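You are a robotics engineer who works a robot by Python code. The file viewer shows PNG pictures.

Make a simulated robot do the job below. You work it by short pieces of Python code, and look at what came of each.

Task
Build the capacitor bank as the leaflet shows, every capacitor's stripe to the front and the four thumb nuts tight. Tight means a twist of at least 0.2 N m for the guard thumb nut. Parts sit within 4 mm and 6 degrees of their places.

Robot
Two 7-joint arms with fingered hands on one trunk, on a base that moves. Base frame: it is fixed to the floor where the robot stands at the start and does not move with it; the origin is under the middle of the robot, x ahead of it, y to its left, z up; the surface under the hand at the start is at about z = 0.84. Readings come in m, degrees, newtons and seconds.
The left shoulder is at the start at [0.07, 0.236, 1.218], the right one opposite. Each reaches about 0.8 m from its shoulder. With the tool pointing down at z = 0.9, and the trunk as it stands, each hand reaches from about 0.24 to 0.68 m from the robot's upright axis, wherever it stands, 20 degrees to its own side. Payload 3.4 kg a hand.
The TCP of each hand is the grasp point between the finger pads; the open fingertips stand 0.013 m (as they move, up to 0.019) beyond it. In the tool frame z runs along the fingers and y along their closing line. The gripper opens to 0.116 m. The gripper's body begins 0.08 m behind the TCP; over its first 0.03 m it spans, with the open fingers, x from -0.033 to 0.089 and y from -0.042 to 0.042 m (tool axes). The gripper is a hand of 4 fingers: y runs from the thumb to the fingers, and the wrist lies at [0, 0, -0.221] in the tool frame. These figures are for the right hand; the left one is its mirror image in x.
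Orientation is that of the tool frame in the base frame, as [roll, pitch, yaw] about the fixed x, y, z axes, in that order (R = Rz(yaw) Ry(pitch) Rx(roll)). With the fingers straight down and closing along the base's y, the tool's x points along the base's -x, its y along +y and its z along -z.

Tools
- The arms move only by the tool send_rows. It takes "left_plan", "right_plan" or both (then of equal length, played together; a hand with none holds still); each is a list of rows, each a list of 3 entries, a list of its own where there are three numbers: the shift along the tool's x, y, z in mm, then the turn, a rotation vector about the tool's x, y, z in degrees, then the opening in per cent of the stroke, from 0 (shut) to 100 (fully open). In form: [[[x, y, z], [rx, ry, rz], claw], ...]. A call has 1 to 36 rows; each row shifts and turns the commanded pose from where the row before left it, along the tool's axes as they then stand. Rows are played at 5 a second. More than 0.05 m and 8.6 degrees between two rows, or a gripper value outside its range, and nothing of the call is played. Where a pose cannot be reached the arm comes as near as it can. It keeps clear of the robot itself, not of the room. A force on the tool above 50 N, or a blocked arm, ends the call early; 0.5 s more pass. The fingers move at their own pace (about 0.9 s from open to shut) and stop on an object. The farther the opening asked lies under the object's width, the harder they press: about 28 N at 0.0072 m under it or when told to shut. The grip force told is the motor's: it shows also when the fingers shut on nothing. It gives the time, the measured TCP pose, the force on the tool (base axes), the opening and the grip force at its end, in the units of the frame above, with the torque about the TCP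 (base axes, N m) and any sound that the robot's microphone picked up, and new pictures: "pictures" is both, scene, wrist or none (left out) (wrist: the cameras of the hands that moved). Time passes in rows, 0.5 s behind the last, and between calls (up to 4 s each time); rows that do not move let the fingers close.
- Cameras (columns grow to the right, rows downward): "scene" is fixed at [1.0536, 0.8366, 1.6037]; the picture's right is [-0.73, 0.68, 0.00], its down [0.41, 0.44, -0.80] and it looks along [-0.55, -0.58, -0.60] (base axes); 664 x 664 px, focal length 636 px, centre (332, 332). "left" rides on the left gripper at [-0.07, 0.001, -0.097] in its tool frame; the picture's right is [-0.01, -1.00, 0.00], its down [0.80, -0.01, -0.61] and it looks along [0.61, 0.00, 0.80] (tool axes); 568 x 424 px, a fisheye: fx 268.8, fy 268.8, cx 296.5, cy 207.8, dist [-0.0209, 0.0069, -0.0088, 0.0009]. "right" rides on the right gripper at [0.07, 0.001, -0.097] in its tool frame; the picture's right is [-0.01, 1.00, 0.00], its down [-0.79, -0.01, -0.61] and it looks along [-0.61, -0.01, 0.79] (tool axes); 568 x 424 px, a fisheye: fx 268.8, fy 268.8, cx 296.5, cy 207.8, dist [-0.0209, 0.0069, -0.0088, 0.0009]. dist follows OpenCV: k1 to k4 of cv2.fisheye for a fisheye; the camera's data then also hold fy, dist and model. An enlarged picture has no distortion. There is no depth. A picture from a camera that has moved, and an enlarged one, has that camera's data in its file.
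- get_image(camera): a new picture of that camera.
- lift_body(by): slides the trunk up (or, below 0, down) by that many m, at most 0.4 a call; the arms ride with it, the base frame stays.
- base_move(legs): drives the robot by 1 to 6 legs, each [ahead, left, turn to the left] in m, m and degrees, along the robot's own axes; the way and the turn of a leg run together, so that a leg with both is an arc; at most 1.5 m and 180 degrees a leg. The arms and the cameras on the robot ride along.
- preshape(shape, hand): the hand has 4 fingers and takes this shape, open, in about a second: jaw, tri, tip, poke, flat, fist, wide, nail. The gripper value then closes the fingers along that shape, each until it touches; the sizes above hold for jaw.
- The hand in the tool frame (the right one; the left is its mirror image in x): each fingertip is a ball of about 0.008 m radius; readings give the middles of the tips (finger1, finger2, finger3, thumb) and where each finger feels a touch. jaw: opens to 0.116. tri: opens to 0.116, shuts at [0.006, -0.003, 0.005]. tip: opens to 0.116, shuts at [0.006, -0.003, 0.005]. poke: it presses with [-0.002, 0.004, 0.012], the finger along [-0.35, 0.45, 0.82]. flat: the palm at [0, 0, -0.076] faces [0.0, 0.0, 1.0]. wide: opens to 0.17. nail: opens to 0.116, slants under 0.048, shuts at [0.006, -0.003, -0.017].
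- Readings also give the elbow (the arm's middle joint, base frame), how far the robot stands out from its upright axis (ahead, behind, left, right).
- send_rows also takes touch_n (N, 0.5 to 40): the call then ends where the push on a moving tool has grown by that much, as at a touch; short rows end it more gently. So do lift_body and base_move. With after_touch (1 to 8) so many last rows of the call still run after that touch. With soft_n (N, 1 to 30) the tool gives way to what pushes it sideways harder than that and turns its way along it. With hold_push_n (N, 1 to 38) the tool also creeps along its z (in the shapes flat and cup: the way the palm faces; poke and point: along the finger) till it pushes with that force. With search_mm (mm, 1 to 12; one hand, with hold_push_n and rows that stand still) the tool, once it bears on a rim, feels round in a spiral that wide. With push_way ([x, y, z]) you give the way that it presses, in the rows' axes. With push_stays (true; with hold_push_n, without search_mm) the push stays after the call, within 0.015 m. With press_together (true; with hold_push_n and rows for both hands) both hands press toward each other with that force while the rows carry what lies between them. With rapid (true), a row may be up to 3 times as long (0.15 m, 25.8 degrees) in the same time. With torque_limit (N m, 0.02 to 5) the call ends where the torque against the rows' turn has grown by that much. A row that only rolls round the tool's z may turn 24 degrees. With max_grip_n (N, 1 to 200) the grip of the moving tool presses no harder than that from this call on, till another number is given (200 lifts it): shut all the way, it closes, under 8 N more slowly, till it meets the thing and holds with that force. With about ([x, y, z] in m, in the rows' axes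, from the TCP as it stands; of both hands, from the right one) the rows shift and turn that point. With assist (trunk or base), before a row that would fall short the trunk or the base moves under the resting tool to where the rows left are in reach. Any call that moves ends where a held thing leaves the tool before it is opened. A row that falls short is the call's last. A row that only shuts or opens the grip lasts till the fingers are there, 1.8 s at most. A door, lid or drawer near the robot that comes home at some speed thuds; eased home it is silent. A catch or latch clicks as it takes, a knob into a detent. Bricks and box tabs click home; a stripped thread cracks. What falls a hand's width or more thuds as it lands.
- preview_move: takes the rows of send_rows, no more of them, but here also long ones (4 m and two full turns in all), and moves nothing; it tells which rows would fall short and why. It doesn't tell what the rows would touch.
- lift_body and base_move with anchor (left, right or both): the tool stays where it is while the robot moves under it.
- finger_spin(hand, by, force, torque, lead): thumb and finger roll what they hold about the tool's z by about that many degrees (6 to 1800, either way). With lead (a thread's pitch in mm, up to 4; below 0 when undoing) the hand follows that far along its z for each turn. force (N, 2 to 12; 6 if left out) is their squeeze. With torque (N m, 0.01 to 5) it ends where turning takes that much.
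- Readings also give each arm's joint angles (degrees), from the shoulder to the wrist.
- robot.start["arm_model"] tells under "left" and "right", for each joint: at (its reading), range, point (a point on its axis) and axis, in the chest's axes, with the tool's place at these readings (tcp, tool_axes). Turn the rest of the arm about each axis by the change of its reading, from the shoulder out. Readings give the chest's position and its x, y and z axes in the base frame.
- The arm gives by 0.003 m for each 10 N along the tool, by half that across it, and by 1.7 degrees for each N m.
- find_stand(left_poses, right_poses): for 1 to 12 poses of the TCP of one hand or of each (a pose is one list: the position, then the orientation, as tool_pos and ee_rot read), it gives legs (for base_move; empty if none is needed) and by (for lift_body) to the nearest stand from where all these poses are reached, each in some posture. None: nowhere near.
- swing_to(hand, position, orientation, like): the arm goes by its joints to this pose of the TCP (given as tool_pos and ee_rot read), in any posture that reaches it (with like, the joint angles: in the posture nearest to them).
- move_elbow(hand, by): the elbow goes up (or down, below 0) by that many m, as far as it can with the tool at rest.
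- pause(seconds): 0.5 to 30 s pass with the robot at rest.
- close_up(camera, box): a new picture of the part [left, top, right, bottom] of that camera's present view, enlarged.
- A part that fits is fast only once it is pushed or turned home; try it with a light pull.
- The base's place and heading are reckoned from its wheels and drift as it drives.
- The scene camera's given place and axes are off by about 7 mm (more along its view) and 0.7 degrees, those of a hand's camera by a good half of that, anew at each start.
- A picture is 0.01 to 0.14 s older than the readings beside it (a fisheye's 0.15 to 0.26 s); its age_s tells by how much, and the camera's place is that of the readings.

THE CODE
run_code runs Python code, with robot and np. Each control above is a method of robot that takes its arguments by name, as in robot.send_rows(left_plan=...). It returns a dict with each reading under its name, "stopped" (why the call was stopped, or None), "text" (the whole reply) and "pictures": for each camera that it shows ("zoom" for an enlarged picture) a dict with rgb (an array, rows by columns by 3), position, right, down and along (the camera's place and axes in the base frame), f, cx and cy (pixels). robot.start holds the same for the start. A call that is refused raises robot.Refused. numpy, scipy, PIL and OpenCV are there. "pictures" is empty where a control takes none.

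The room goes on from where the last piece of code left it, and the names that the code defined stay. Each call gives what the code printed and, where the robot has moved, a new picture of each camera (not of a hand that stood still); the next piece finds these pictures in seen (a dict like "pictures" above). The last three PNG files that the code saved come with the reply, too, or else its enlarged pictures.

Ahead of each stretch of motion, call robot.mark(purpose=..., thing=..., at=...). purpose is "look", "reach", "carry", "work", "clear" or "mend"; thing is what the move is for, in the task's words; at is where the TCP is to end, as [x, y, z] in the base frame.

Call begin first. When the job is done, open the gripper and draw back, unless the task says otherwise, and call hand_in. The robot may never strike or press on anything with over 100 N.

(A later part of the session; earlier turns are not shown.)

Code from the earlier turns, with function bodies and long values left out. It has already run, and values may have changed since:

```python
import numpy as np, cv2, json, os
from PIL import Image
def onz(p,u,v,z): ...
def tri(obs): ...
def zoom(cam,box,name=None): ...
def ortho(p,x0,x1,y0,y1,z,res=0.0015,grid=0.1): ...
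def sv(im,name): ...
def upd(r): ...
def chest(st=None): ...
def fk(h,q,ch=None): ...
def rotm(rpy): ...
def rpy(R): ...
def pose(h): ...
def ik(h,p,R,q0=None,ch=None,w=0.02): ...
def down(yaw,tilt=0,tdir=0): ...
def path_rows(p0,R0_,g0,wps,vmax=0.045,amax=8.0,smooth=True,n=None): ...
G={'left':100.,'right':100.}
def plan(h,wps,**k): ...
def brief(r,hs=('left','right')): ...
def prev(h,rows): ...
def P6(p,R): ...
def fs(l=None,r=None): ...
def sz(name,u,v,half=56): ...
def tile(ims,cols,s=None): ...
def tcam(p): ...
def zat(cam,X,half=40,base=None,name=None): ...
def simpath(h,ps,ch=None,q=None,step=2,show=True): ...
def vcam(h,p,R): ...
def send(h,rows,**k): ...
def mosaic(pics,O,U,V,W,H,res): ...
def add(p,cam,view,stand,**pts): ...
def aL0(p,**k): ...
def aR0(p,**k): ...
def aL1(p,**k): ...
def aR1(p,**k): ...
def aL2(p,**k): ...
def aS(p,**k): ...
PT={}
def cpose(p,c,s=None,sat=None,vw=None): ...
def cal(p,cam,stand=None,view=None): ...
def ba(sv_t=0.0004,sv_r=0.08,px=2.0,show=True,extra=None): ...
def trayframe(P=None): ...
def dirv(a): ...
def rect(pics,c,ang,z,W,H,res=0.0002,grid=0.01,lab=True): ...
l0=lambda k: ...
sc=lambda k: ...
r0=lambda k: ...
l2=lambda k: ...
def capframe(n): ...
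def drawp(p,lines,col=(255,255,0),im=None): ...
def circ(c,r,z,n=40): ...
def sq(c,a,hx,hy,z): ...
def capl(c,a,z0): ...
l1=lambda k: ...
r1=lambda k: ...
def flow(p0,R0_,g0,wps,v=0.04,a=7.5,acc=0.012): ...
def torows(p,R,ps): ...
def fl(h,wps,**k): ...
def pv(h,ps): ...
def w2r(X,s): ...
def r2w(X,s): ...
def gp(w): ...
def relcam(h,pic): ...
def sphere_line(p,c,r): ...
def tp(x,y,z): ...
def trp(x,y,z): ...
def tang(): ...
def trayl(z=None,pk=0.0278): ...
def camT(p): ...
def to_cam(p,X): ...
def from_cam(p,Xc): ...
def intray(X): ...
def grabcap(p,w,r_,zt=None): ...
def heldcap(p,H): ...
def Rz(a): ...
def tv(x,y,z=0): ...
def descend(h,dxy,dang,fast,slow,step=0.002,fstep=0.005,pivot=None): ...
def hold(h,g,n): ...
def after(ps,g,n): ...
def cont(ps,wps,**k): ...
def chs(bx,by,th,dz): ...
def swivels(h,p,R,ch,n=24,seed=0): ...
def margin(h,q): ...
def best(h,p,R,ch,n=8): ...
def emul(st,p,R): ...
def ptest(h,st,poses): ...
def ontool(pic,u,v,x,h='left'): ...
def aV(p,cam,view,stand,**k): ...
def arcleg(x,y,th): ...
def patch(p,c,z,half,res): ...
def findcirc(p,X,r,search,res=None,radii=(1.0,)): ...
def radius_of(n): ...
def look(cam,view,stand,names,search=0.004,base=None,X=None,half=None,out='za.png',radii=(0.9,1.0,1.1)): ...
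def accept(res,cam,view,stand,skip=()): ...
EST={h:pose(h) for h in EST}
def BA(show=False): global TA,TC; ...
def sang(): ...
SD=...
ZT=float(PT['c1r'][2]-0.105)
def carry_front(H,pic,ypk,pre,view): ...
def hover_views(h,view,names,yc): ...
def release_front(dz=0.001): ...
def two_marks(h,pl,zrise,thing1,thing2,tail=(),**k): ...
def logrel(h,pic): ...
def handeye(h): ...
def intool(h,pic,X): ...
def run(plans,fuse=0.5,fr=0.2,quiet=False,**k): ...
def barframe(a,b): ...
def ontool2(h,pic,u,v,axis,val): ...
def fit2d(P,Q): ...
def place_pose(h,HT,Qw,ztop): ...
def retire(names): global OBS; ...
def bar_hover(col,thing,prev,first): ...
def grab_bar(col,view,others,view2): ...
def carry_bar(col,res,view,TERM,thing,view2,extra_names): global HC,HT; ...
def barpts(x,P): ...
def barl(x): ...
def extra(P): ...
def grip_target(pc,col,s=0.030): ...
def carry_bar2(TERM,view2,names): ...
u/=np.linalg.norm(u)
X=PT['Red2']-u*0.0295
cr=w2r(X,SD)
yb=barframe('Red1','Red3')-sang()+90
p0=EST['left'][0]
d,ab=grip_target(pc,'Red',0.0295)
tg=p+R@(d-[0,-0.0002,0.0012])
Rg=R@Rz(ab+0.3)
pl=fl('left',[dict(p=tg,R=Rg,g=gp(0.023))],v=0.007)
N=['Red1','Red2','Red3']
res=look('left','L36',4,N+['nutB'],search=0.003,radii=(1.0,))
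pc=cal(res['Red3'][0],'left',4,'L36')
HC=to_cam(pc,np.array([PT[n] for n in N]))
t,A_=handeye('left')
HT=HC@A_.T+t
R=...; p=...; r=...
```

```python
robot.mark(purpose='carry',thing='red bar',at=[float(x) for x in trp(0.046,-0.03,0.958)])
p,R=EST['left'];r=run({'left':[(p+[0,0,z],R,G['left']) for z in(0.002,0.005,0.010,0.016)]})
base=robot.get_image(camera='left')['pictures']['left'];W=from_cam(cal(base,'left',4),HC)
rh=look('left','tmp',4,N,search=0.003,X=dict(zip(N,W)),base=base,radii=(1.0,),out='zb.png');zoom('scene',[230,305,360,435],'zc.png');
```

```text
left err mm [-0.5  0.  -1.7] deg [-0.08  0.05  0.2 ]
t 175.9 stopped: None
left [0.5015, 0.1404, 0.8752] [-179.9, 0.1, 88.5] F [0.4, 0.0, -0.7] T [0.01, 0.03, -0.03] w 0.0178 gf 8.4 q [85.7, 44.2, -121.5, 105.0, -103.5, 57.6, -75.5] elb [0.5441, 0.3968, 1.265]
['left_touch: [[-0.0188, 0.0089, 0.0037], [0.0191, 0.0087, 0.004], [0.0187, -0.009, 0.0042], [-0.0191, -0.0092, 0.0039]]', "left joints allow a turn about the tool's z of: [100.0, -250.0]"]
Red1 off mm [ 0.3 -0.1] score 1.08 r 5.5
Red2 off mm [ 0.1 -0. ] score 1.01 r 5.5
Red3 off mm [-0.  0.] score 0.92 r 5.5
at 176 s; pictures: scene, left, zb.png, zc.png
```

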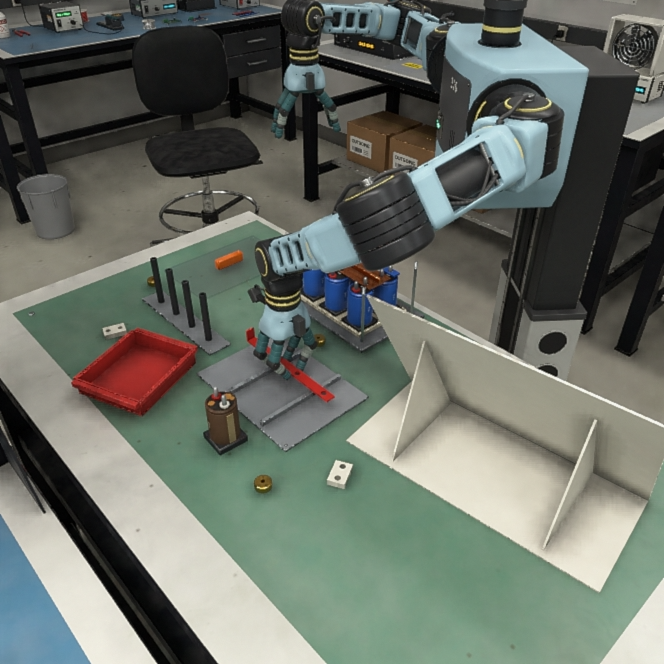

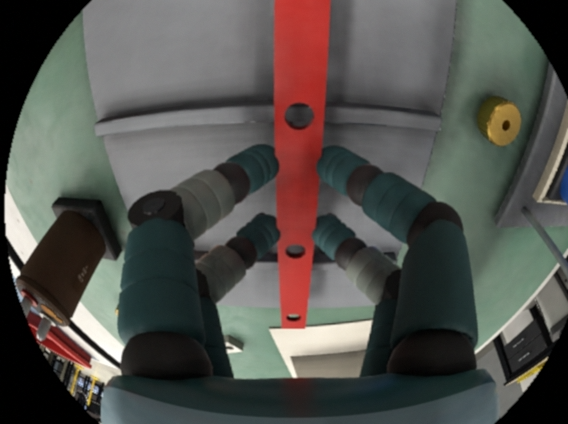

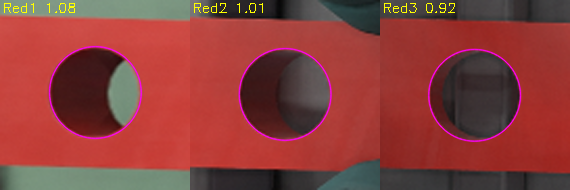

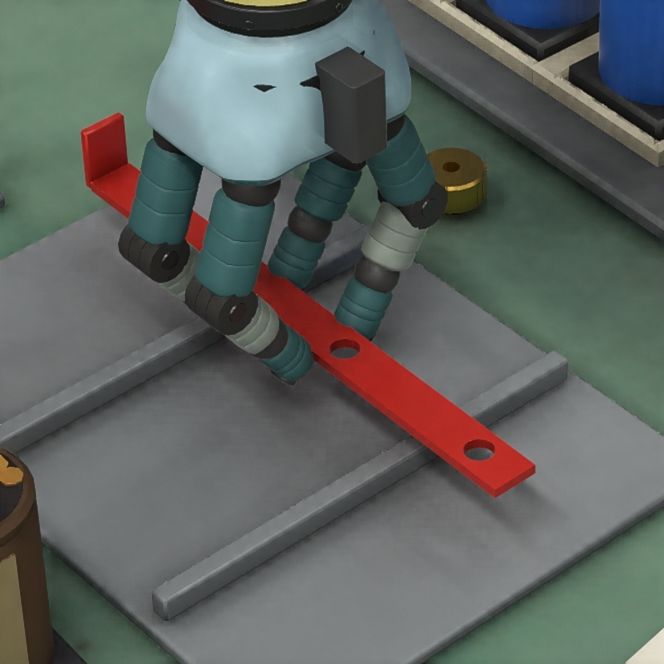

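```python
res=carry_bar2(['BLr','BMr','BRr'],'L37',['BRw','FRr','FRw','PBR','PFR','BLw'])
accept({k:v for k,v in res.items() if v[3]>0.8},'left','L37',4);BA()
base=robot.get_image(camera='left')['pictures']['left'];pc=cal(base,'left',4,'L37');W=from_cam(pc,HC)
rh=look('left','L37',4,N,search=0.003,X=dict(zip(N,W)),base=base,radii=(1.0,),out='zd.png')
rs=look('scene','S',0,N[:2]+['BLr','BMr','BRr'],search=0.003,X=dict(zip(N,W)),out='ze.png',radii=(1.0,))
ims=[np.array(Image.open(f)) for f in('za.png','zd.png','ze.png')];w_=max(i.shape[1] for i in ims);sv(np.vstack([np.pad(i,((0,0),(0,w_-i.shape[1]),(0,0))) for i in ims]),'za.png')
os.utime('zb.png');os.utime('zc.png')
for n,t_ in zip(N,['BLr','BMr','BRr']):
    print(n,(intray(rh[n][2])*1000).round(1),t_,(intray(PT[t_])*1000).round(1))
    if n in rs: 
        X,e=tri([(cal(rh[n][0],'left',4,'L37'),*rh[n][1]),(cal(rs[n][0],'scene'),*rs[n][1])]);print('   tri',(intray(X)*1000).round(1),e)
```

```text
[0.2989 0.0202 0.972 ] [180.       0.      86.9298]
18 rows; every row is in reach
left err mm [ 0.2 -0.  -0.5] deg [ 0.    0.   -0.03]
t 180.0 stopped: None
left [0.2991, 0.0202, 0.9715] [-180.0, 0.0, 86.9] F [-0.2, -0.4, -1.1] T [0.04, 0.0, -0.01] w 0.0172 gf 9.2 q [93.1, 9.4, -110.4, 107.1, -93.1, 70.0, -44.9] elb [0.4906, 0.2387, 1.2988]
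['left_touch: [[-0.0192, 0.0086, 0.0041], [0.0189, 0.0093, 0.0033], [0.0195, -0.0084, 0.0047], [-0.0188, -0.0095, 0.0037]]', "left joints allow a turn about the tool's z of: [120.0, -220.0]"]
BRw off mm [0.3 0.1] score 1.1 r 2.0
FRr off mm [0.2 0.2] score 1.69 r 2.0
FRw off mm [0.2 0.2] score 0.76 r 2.0
PBR out of view
PFR off mm [-0.6 -0.1] score 0.81 r 2.0
BLw off mm [0.4 0.2] score 0.58 r 2.0
Red1 off mm [0.7 0.9] score 1.05 r 5.5
Red2 off mm [ 0. -0.] score 1.06 r 5.5
Red3 off mm [-0.5 -0.2] score 0.91 r 5.5
Red1 off mm [-1.1 -1.8] score 0.66 r 5.5
Red2 off mm [-0.8 -0.8] score 0.6 r 5.5
BLr off mm [-0.7 -0.5] score 0.44 r 2.0
BMr off mm [-0.6 -0.2] score 0.45 r 2.0
BRr off mm [-1.8  2.5] score 0.3 r 2.0
Red1 [ 47.2  71.8 972.1] BLr [ 46.4  69.5 957.8]
   tri [ 47.   70.4 973.1] [0.0003, 0.0003]
Red2 [ 46.3   0.8 972.1] BMr [ 46.3   0.5 957.9]
   tri [ 46.2   0.5 972.5] [0.0002, 0.0002]
Red3 [ 45.5 -69.2 971.8] BRr [ 45.8 -70.2 957.7]
at 180 s; pictures: scene, left, za.png, zb.png, zc.png
```

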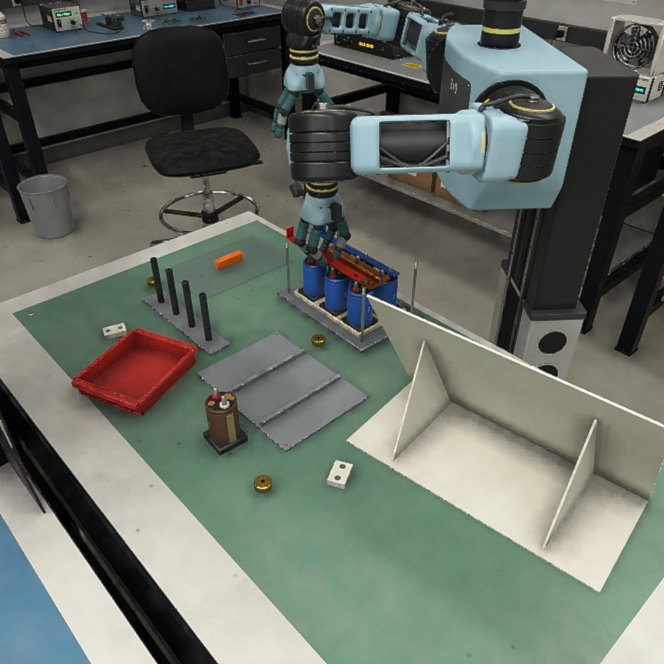

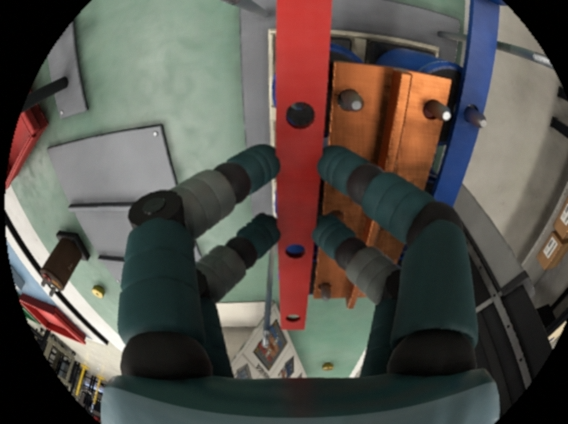

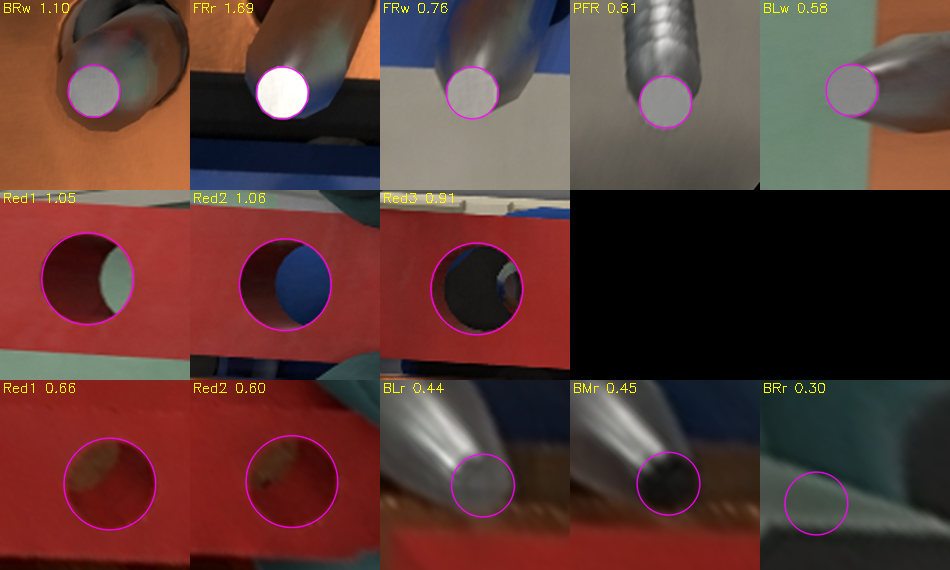

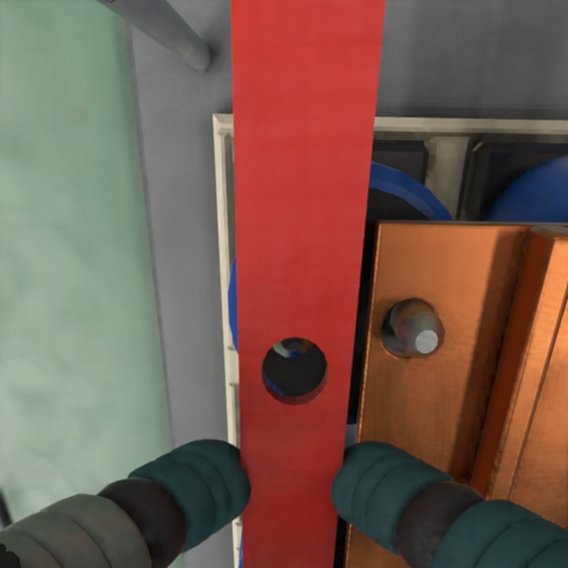

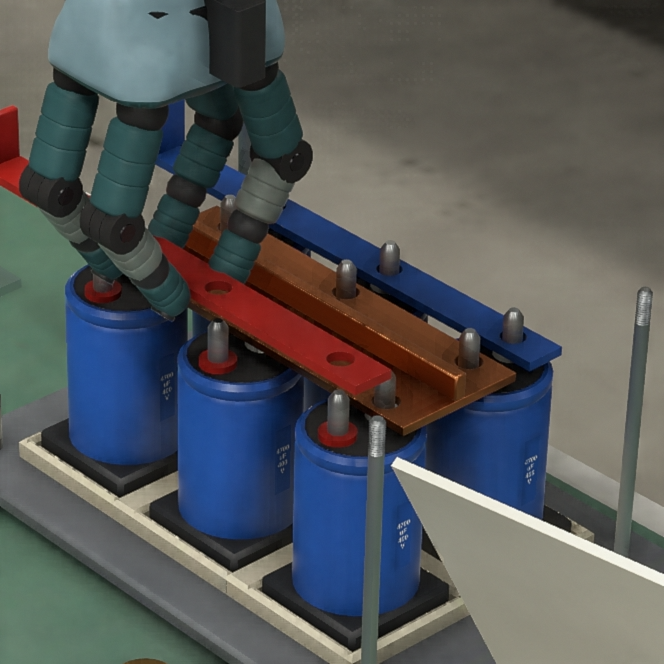

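```python
z0=EST['left'][0][2]
ps=descend('left',tv(0.0001,-0.0007),0.37,0.007,0.011,step=0.0015,fstep=0.003)
r=run({'left':ps},touch_n=2);print('went down',z0-r['left_tool_pos'][2])
zoom('left',[196,60,396,360],'za.png');zoom('scene',[280,205,400,325],'zb.png');
```

```text
left err mm [0.2 1.4 0. ] deg [0.   0.1  0.11]
t 182.9 stopped: stopped in row 11 (left hand): the force on the tool changed by as much as was asked; the commanded pose now lies on the row's line, as far along as the tool got
left [0.2993, 0.0209, 0.9565] [-179.9, 0.0, 87.4] F [0.9, 0.0, -0.6] T [0.01, 0.01, 0.02] w 0.0172 gf 9.1 q [91.4, 8.6, -111.7, 105.6, -94.6, 68.8, -44.6] elb [0.4903, 0.2299, 1.2918]
['left_touch: [[-0.0195, 0.0091, 0.0042], [0.0188, 0.0083, 0.0035], [0.0192, -0.0088, 0.0043], [-0.0194, -0.0106, 0.0036]]', "left joints allow a turn about the tool's z of: [120.0, -220.0]"]
went down 0.0152534583760503
at 183 s; pictures: scene, left, za.png, zb.png
```

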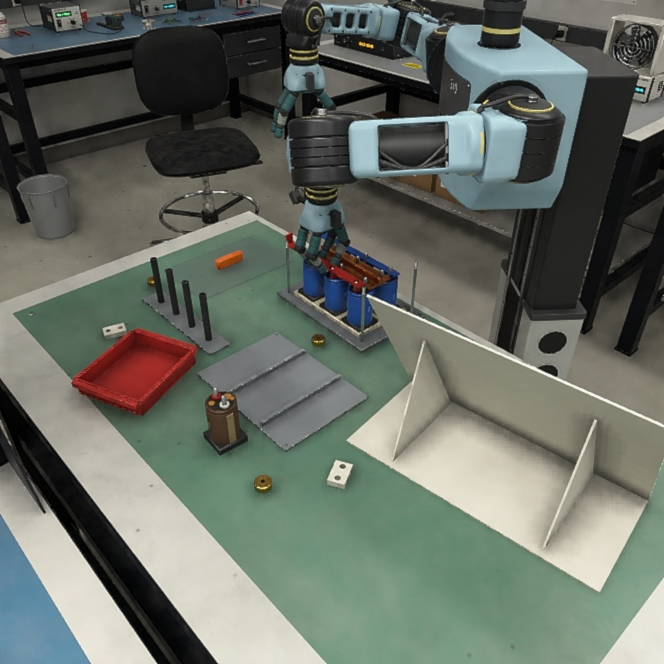

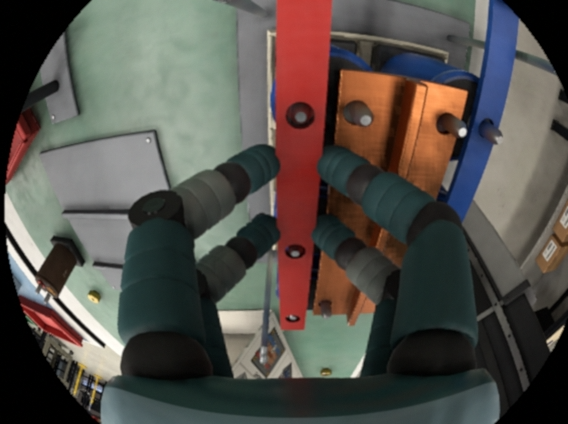

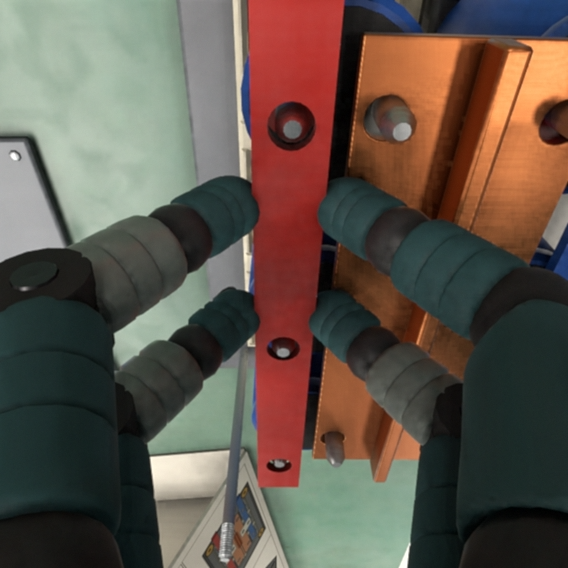

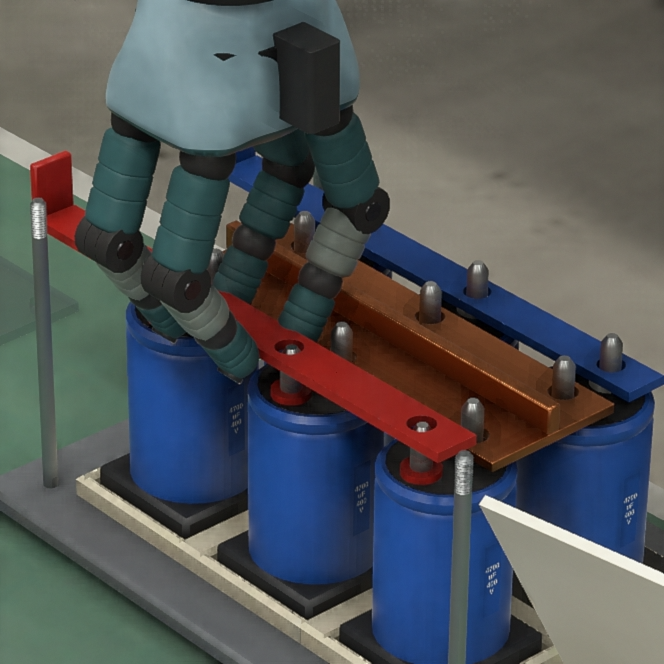

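```python
p,R=EST['left']
robot.mark(purpose='clear',thing='red bar',at=[float(x) for x in p+[0,0,0.05]])
r=run({'left':[(p,R,gp(0.0225)),(p+[0,0,0.0004],R,gp(0.0225)),(p+[0,0,0.0008],R,gp(0.0225))]})
zoom('left',[196,60,396,360],'za.png');zoom('scene',[280,205,400,325],'zb.png')
bc=(PT['b1n']+PT['b1f'])/2;dd=PT['b1f']-PT['b1n'];ab1=np.degrees(np.arctan2(dd[1],dd[0]));print(bc,ab1,np.linalg.norm(dd))
for uv in((308,252),(408,276),(358,393),(256,367)): print(onz(sc('blk1'),*uv,bc[2]))
print(onz(sc('blk1'),358,420,ZT),ZT)
```

```text
left err mm [ 0.2 -0.8  0.4] deg [0.   0.08 0.08]
t 184.4 stopped: None
left [0.2994, 0.0194, 0.9577] [-179.9, 0.0, 87.4] F [0.3, -0.3, -0.5] T [0.01, -0.01, 0.02] w 0.0239 gf 0.0 q [91.5, 8.6, -111.7, 105.6, -94.5, 68.9, -44.6] elb [0.4903, 0.2299, 1.2918]
["left joints allow a turn about the tool's z of: [120.0, -220.0]"]
[0.5901 0.3723 0.8516] 27.239163551427826 0.023932719119187307
[0.5783 0.3511 0.8516]
[0.5651 0.3751 0.8516]
[0.6019 0.3938 0.8516]
[0.6149 0.3698 0.8516]
[0.6016 0.3936 0.8407] 0.8407441446444655
at 184 s; pictures: scene, left, za.png, zb.png
```

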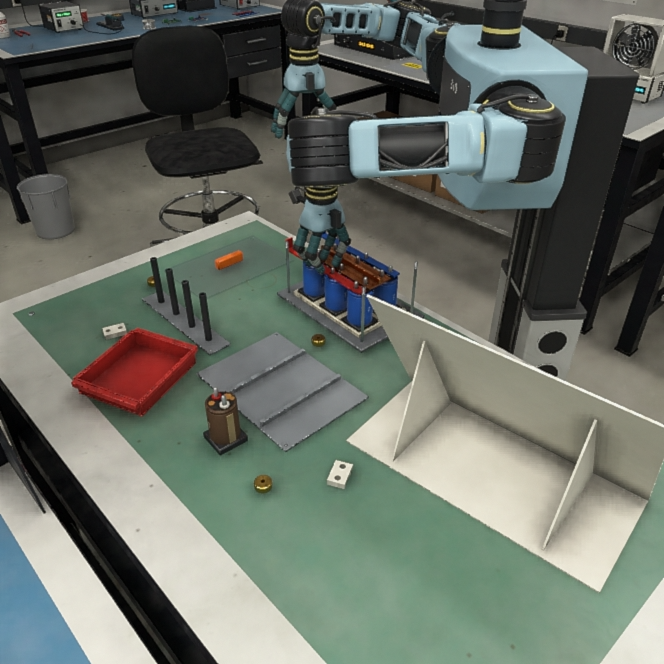

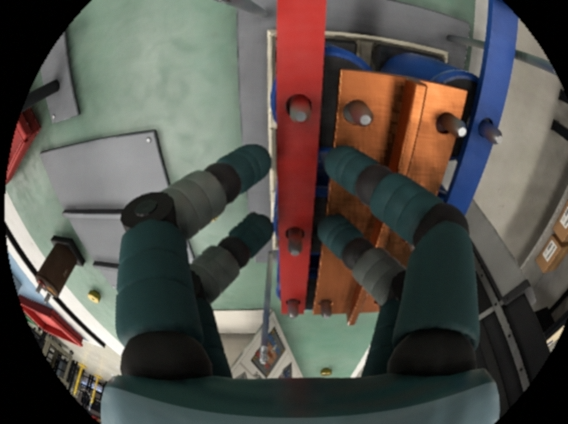

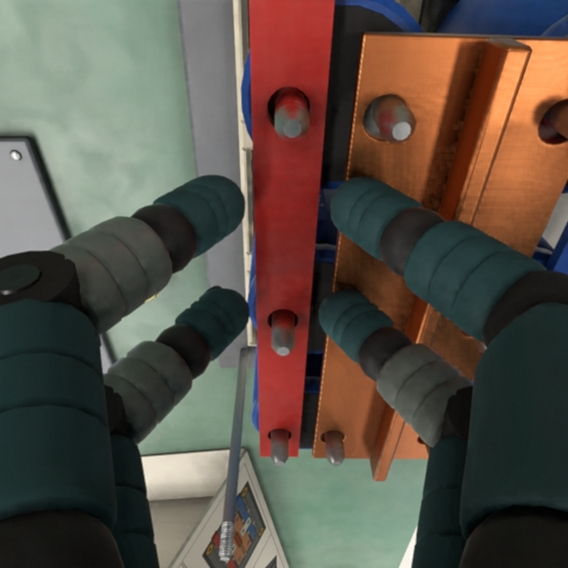

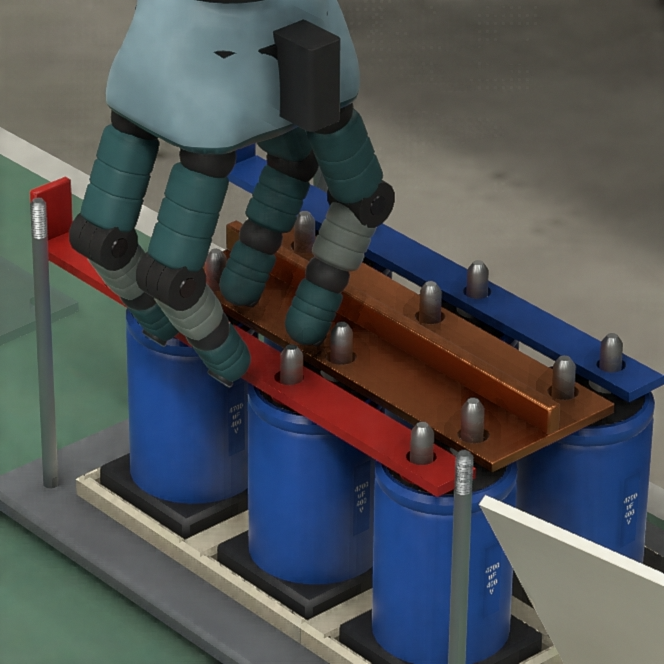

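```python
cr=w2r(bc,SD);yb=ab1-sang()+180;p0=EST['left'][0]
pl=fl('left',[dict(p=p0+[0,0,0.02],r=0.005,v=0.015),dict(p=p0+[0,0,0.055],r=0.025),dict(p=[0.46,0.08,1.015],R=down(125),g=gp(0.05),r=0.06),dict(p=[0.64,0.27,1.005],R=down(180),r=0.06,g=gp(0.09)),dict(p=[cr[0]+0.005,cr[1]-0.004,0.97],R=down(yb),g=100,r=0.02),dict(p=[cr[0],cr[1],0.93])])
if pv('left',pl+cont(pl,[dict(p=[cr[0],cr[1],0.855])])):
    r=two_marks('left',pl,0.035,'red bar','white block')
    r=upd(robot.preshape(shape='tip',hand='left'));G['left']=100;brief(r,('left',));print(r['left_fingertips'])
    res=look('left','L38',4,['b1n','b1f','nutA','nutB','BLr','PBL'],search=0.004)
    zoom('scene',[270,330,430,490],'zb.png')
```

```text
26 rows; every row is in reach
left err mm [0.2 1.1 0.6] deg [-0.22 -0.22 -0.13]
t 189.8 stopped: None
left [0.5912, 0.3682, 0.9306] [-179.7, 0.1, -153.2] F [0.6, 0.9, 0.4] T [0.01, 0.02, 0.04] w 0.1149 gf 0.1 q [91.8, 94.5, -119.8, 116.6, -103.6, 64.9, 2.4] elb [0.4496, 0.6067, 1.2837]
["left joints allow a turn about the tool's z of: [170.0, -170.0]"]
t 190.7 stopped: None
left [0.5914, 0.3681, 0.9306] [-179.7, 0.1, -153.2] F [0.4, -0.2, 0.3] T [0.03, 0.02, 0.01] w 0.1149 gf 0.1 q [91.8, 94.5, -119.8, 116.6, -103.6, 64.9, 2.4] elb [0.4496, 0.6067, 1.2837]
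[[-0.0185, 0.0656, 0.0036], [0.0183, 0.0653, 0.0047], [0.0189, -0.0659, 0.0038], [-0.0195, -0.0657, 0.0042]]
b1n off mm [1.  0.5] score 1.35 r 5.0
b1f off mm [0.9 0.5] score 1.48 r 5.0
nutA off mm [0.8 0.8] score 1.73 r 3.3
nutB off mm [1.6 0.9] score 0.73 r 3.3
BLr off mm [0.2 0.5] score 0.09 r 1.8
PBL off mm [ 0.2 -1.2] score 0.08 r 2.2
at 191 s; pictures: scene, left, za.png, zb.png
```

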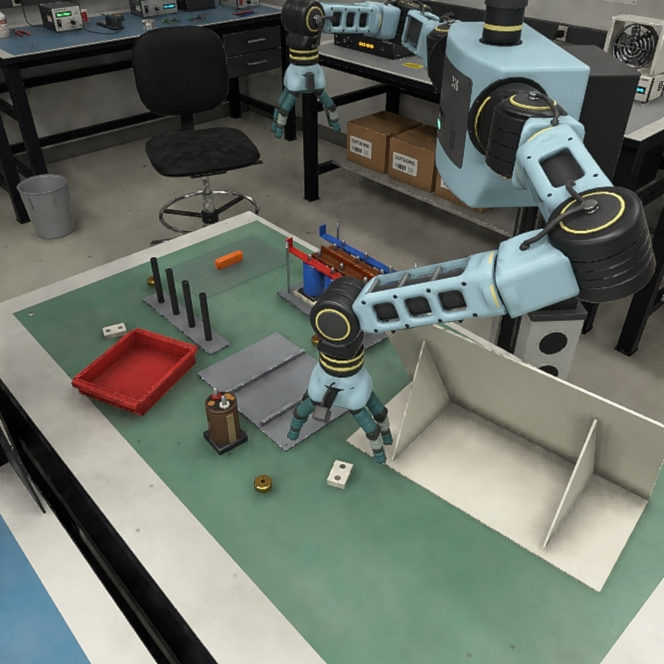

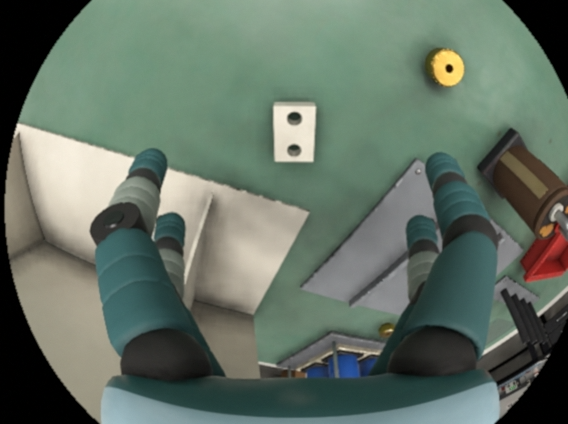

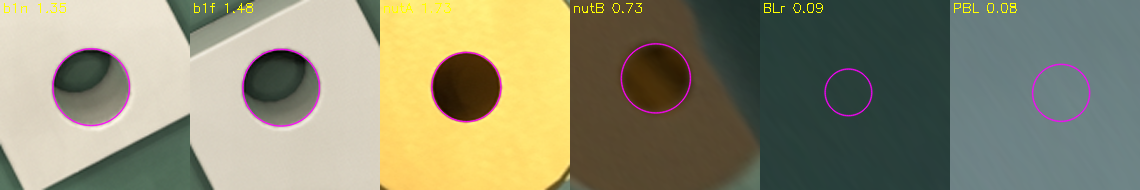

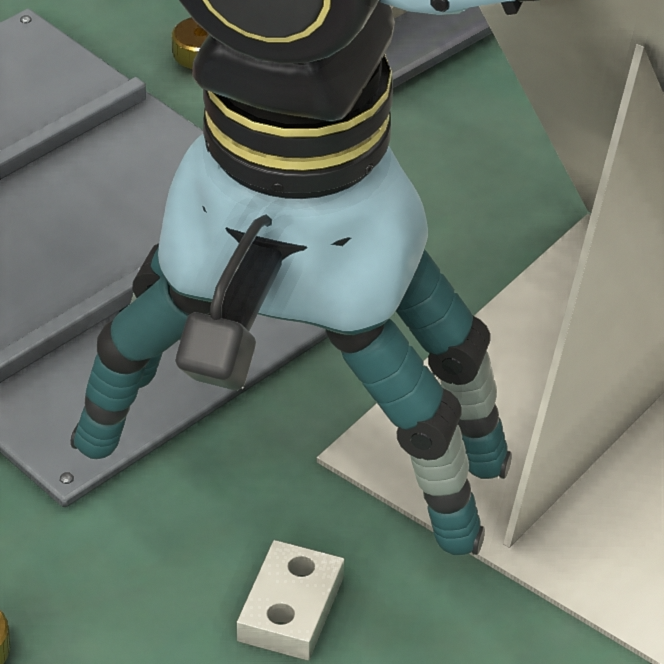

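```python
accept(res,'left','L38',4,skip=('BLr','PBL','nutB'));BA()
p,R=EST['left']
pl=fl('left',[dict(p=p-[0,0,0.045],g=gp(0.042))],v=0.02)
r=run({'left':pl});print(r['left_fingertips'])
res=look('left','L39',4,['b1n','b1f','nutA'],search=0.004,out='zc.png');logrel('left',res['b1n'][0])
zoom('scene',[280,380,400,500],'zb.png');
```

```text
left err mm [ 0.4  0.1 -0.3] deg [-0.18 -0.18 -0.11]
t 192.0 stopped: None
left [0.5915, 0.3677, 0.885] [-179.7, 0.1, -153.2] F [-0.4, 0.3, 0.6] T [0.04, 0.01, 0.02] w 0.0449 gf 4.1 q [86.5, 88.7, -123.2, 111.2, -105.2, 55.9, 4.5] elb [0.471, 0.5909, 1.2804]
["left joints allow a turn about the tool's z of: [170.0, -160.0]"]
[[-0.019, 0.0318, 0.0052], [0.0186, 0.0338, 0.0047], [0.019, -0.0316, 0.0049], [-0.0194, -0.0295, 0.0049]]
b1n off mm [ 0.5 -0.4] score 1.19 r 5.0
b1f off mm [ 0.7 -0.3] score 1.38 r 5.0
nutA off mm [ 1.5 -0.9] score 1.82 r 3.3
at 192 s; pictures: scene, left, zc.png, zb.png
```

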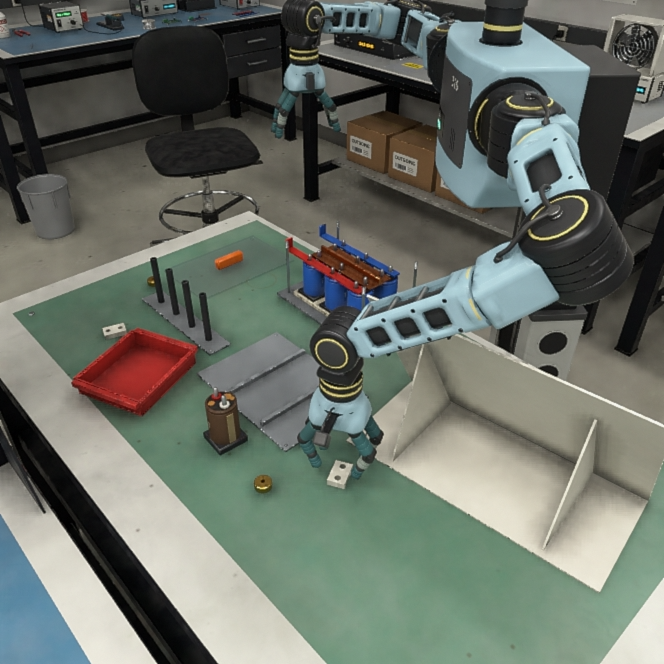

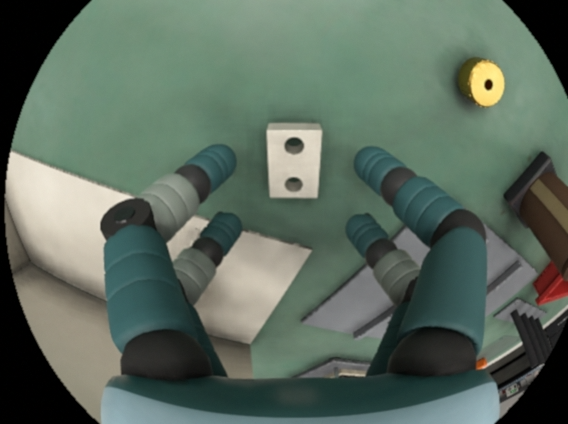

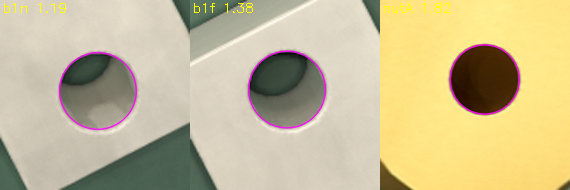

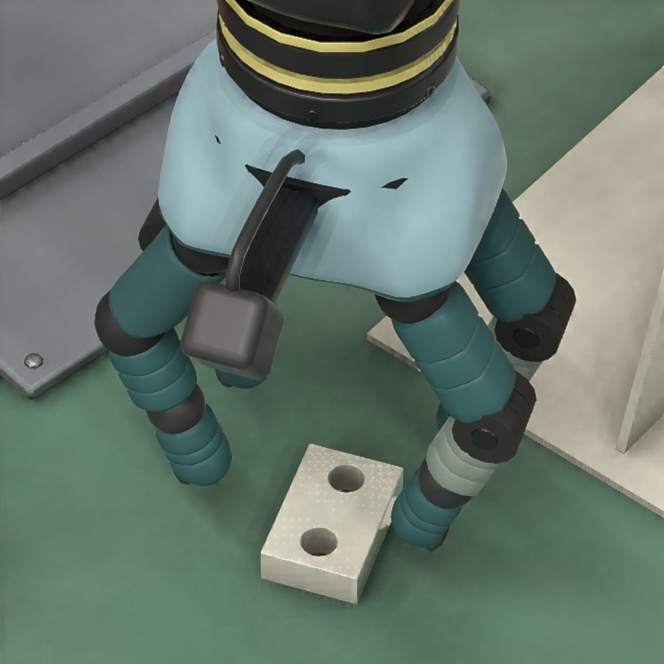

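```python
accept(res,'left','L39',4);BA();pc=cal(res['b1n'][0],'left',4,'L39')
def blk_target(h,pc,n):
    a,b=intool(h,pc,PT[n+'n']),intool(h,pc,PT[n+'f']);d=(a+b)/2;e=a-b;e=e*np.sign(e[0]);ab=np.degrees(np.arctan2(e[1],e[0]));print('block in tool',d,ab);return d,ab
d,ab=blk_target('left',pc,'b1')
p,R=EST['left'];dxy=R@np.array([d[0],d[1]+0.0002,0]);dxy[2]=0;z0=p[2];G['left']=gp(0.037)
ps=descend('left',dxy,-ab,d[2]+0.011-0.014-0.004,0.007,step=0.001,fstep=0.008)
r=run({'left':ps},touch_n=1.5);print('went down',z0-r['left_tool_pos'][2],r['left_fingertips'])
zoom('left',[216,110,376,270],'za.png');
```

```text
block in tool [-0.0008  0.0008  0.0338] -0.11945236868654734
left err mm [-0.3 -0.4  0. ] deg [-0.05 -0.1  -0.2 ]
t 195.0 stopped: stopped in row 11 (left hand): the force on the tool changed by as much as was asked; the commanded pose now lies on the row's line, as far along as the tool got
left [0.5913, 0.3685, 0.8543] [-179.8, 0.1, -153.2] F [0.6, 0.2, 2.0] T [0.01, 0.01, 0.01] w 0.036 gf 0.1 q [82.5, 84.2, -124.9, 106.8, -105.7, 49.8, 5.8] elb [0.4807, 0.5728, 1.2759]
['left_touch: [-, [0.019, 0.0286, 0.0139], -, [-0.0196, -0.0292, 0.0134]]', "left joints allow a turn about the tool's z of: [180.0, -160.0]"]
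went down 0.030850000000000044 [[-0.0191, 0.0255, 0.005], [0.019, 0.0256, 0.0045], [0.0192, -0.0258, 0.0047], [-0.0196, -0.0264, 0.0052]]
at 195 s; pictures: scene, left, za.png
```

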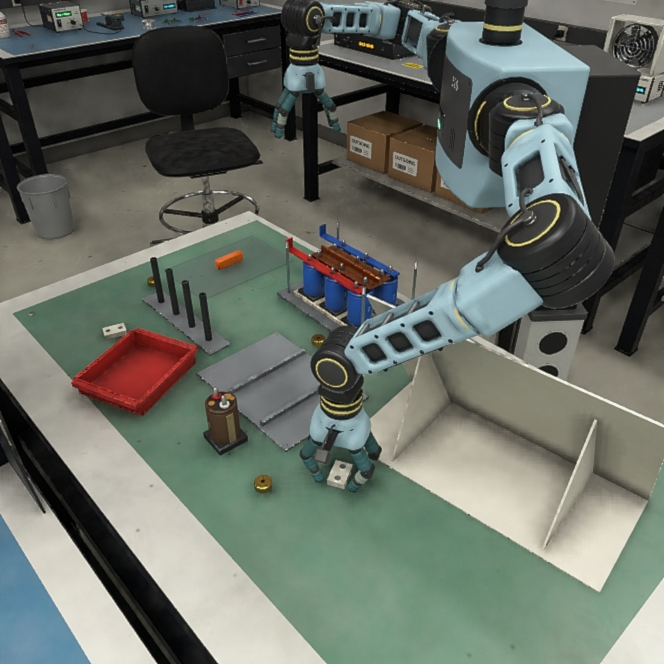

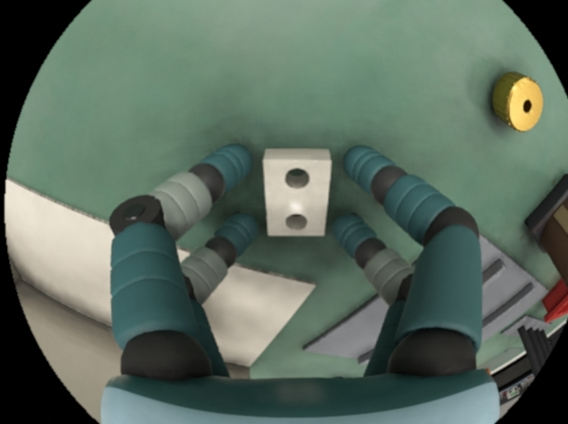

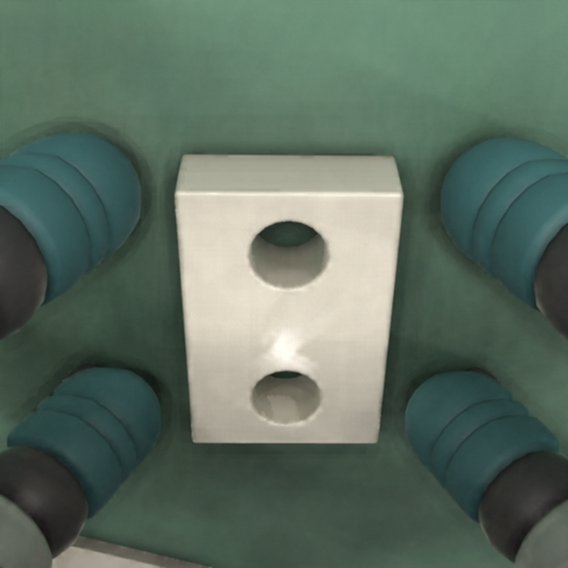

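```python
import inspect
from PIL import Image
a=robot.get_image(camera='scene')['pictures']['scene'];b=robot.get_image(camera='left')['pictures']['left'];c=robot.get_image(camera='right')['pictures']['right']
Image.fromarray(a['rgb']).resize((1100,1100),Image.LANCZOS).save('s.png');Image.fromarray(b['rgb']).resize((1136,848),Image.LANCZOS).save('l.png');Image.fromarray(c['rgb']).resize((1136,848),Image.LANCZOS).save('r.png')
```

```text
at 195 s; pictures: s.png, l.png, r.png
```

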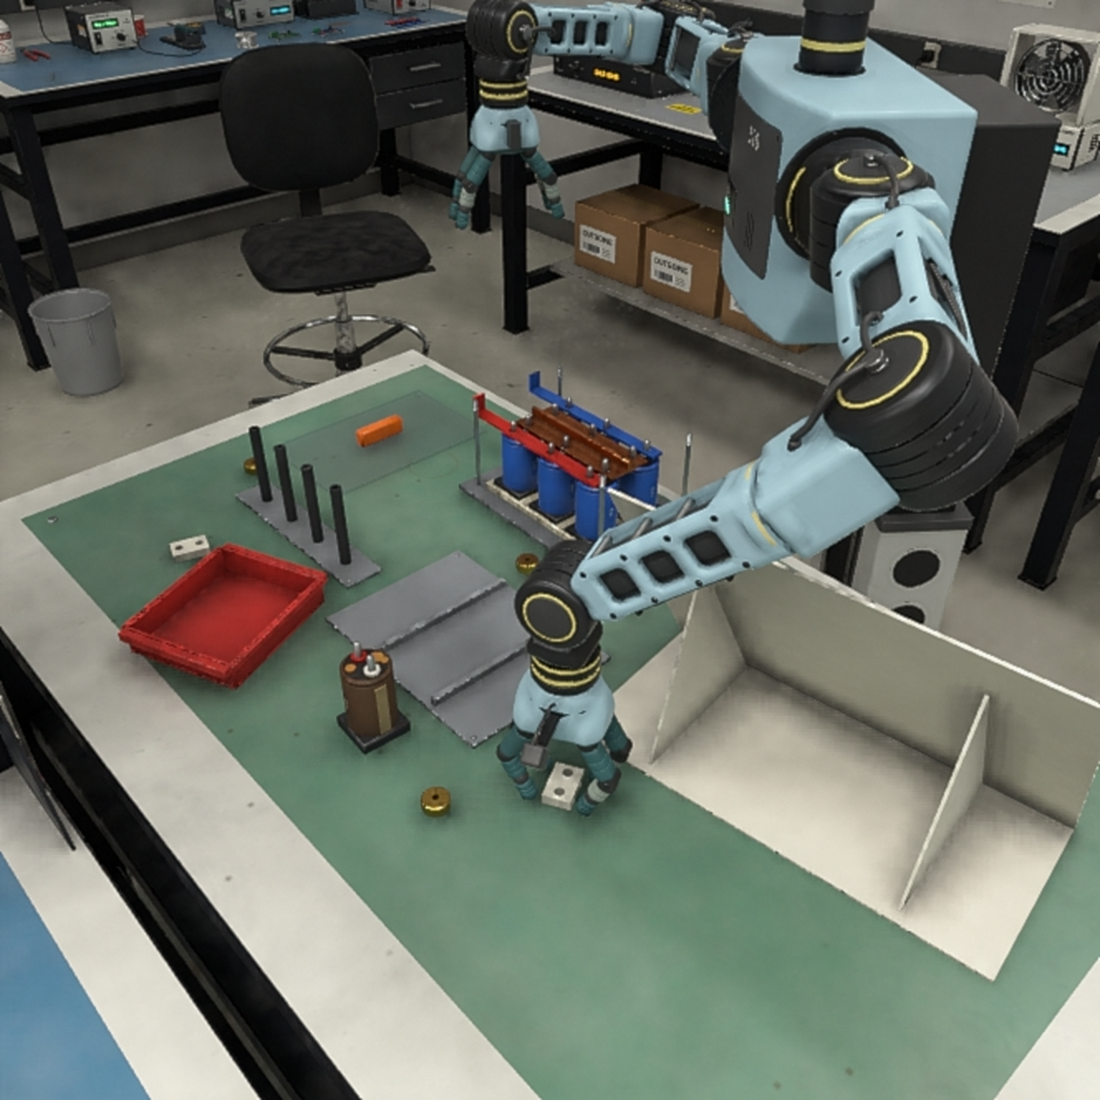

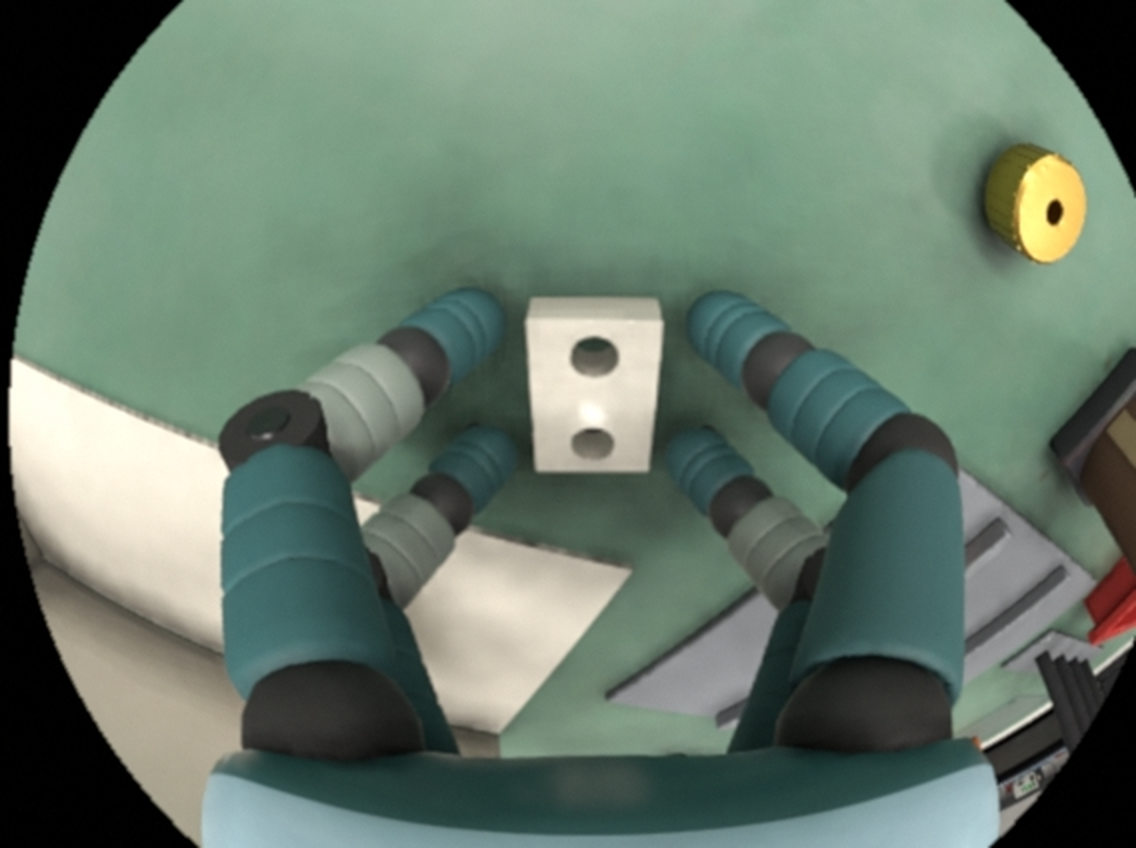

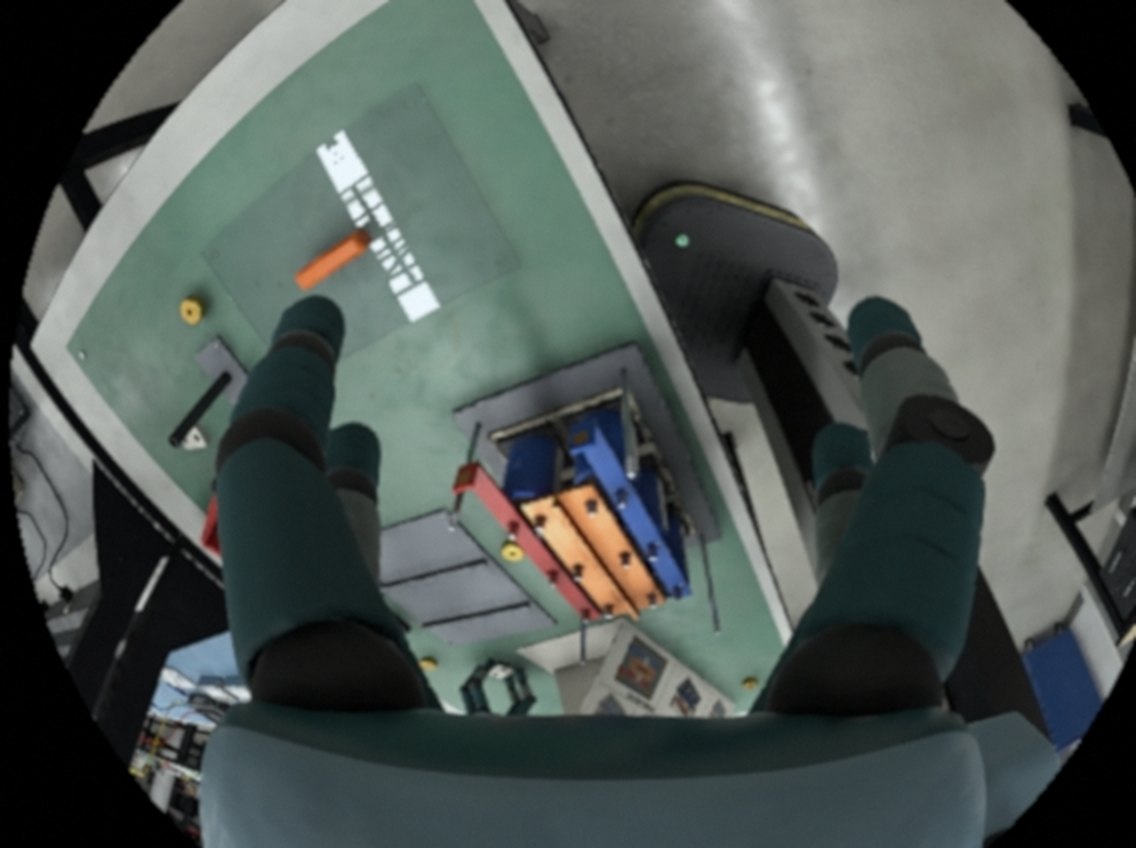

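```python
h='left';p,R=EST[h]
robot.mark(purpose='reach',thing='white block',at=[float(x) for x in p+[0,0,0.0006]])
ps=[(p+[0,0,0.0006],R,gp(0.030)),(p+[0,0,0.0006],R,gp(0.023))];ps+=after(ps,gp(0.023),2)
r=run({h:ps},max_grip_n=9)
print(r['text'])
```

```text
left err mm [-0.   0.1 -0.2] deg [-0.13 -0.12 -0.16]
t 196.4 stopped: None
left [0.5914, 0.3688, 0.8547] [-179.7, 0.1, -153.2] F [0.7, 0.3, 0.2] T [0.0, -0.01, -0.01] w 0.0281 gf 9.5 q [82.5, 84.3, -124.8, 106.9, -105.8, 49.8, 5.8] elb [0.4807, 0.5728, 1.2759]
['left_mean force: [-0.25, 0.02, 0.35]', 'left_touch: [[-0.0175, 0.014, 0.0036], [0.0189, 0.0137, 0.0041], [0.018, -0.0145, 0.0038], [-0.0188, -0.014, 0.004]]', 'right_mean force: [-0.01, -0.25, 0.09]', "left joints allow a turn about the tool's z of: [170.0, -160.0]"]
t: 196.4
left_tool_pos: [0.5914, 0.3688, 0.8547]
left_ee_rot: [-179.7, 0.1, -153.2]
left_ft_force: [0.7, 0.3, 0.2]
left_mean force: [-0.25, 0.02, 0.35]
left_wrist_torque: [0.0, -0.01, -0.01]
left_grip_width: 0.0281
left_grip_force: 9.5
left_shape: tip
left_fingertips: [[-0.0191, 0.0194, 0.0035], [0.0183, 0.0204, 0.0038], [0.0179, -0.0186, 0.0039], [-0.0194, -0.0199, 0.0044]]
left_touch: [[-0.0175, 0.014, 0.0036], [0.0189, 0.0137, 0.0041], [0.018, -0.0145, 0.0038], [-0.0188, -0.014, 0.004]]
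left_joint angles: [82.5, 84.3, -124.8, 106.9, -105.8, 49.8, 5.8]
left_elbow: [0.4807, 0.5728, 1.2759]
right_tool_pos: [0.1229, -0.2171, 1.1301]
right_ee_rot: [179.9, 0.2, -116.7]
right_ft_force: [1.1, 0.0, -0.2]
right_mean force: [-0.01, -0.25, 0.09]
right_wrist_torque: [0.01, 0.0, 0.0]
right_grip_width: 0.1161
right_grip_force: 0.1
right_shape: jaw
right_fingertips: [[0.0185, 0.0653, 0.0055], [-0.0187, 0.0659, 0.0035], [-0.0194, -0.0654, 0.0041], [0.019, -0.0661, 0.0049]]
right_joint angles: [82.8, 86.7, -72.1, 127.9, -83.6, 98.5, 27.8]
right_elbow: [-0.1771, -0.1962, 1.3032]
left joints allow a turn about the tool's z of: [170.0, -160.0]
trunk travel left (down, up): [-0.806, 0.134]
robot x, y, heading: [0.0644, 0.2652, -40.2]
stands out: [0.439, 0.263, 0.568, 0.573]
chest position: [0.0656, 0.2634, 1.2992]
chest axes: [[0.7616, -0.6481, -0.0016], [0.6481, 0.7616, -0.0002], [0.0014, -0.0009, 1.0]]
at 196 s; pictures: scene, left
```

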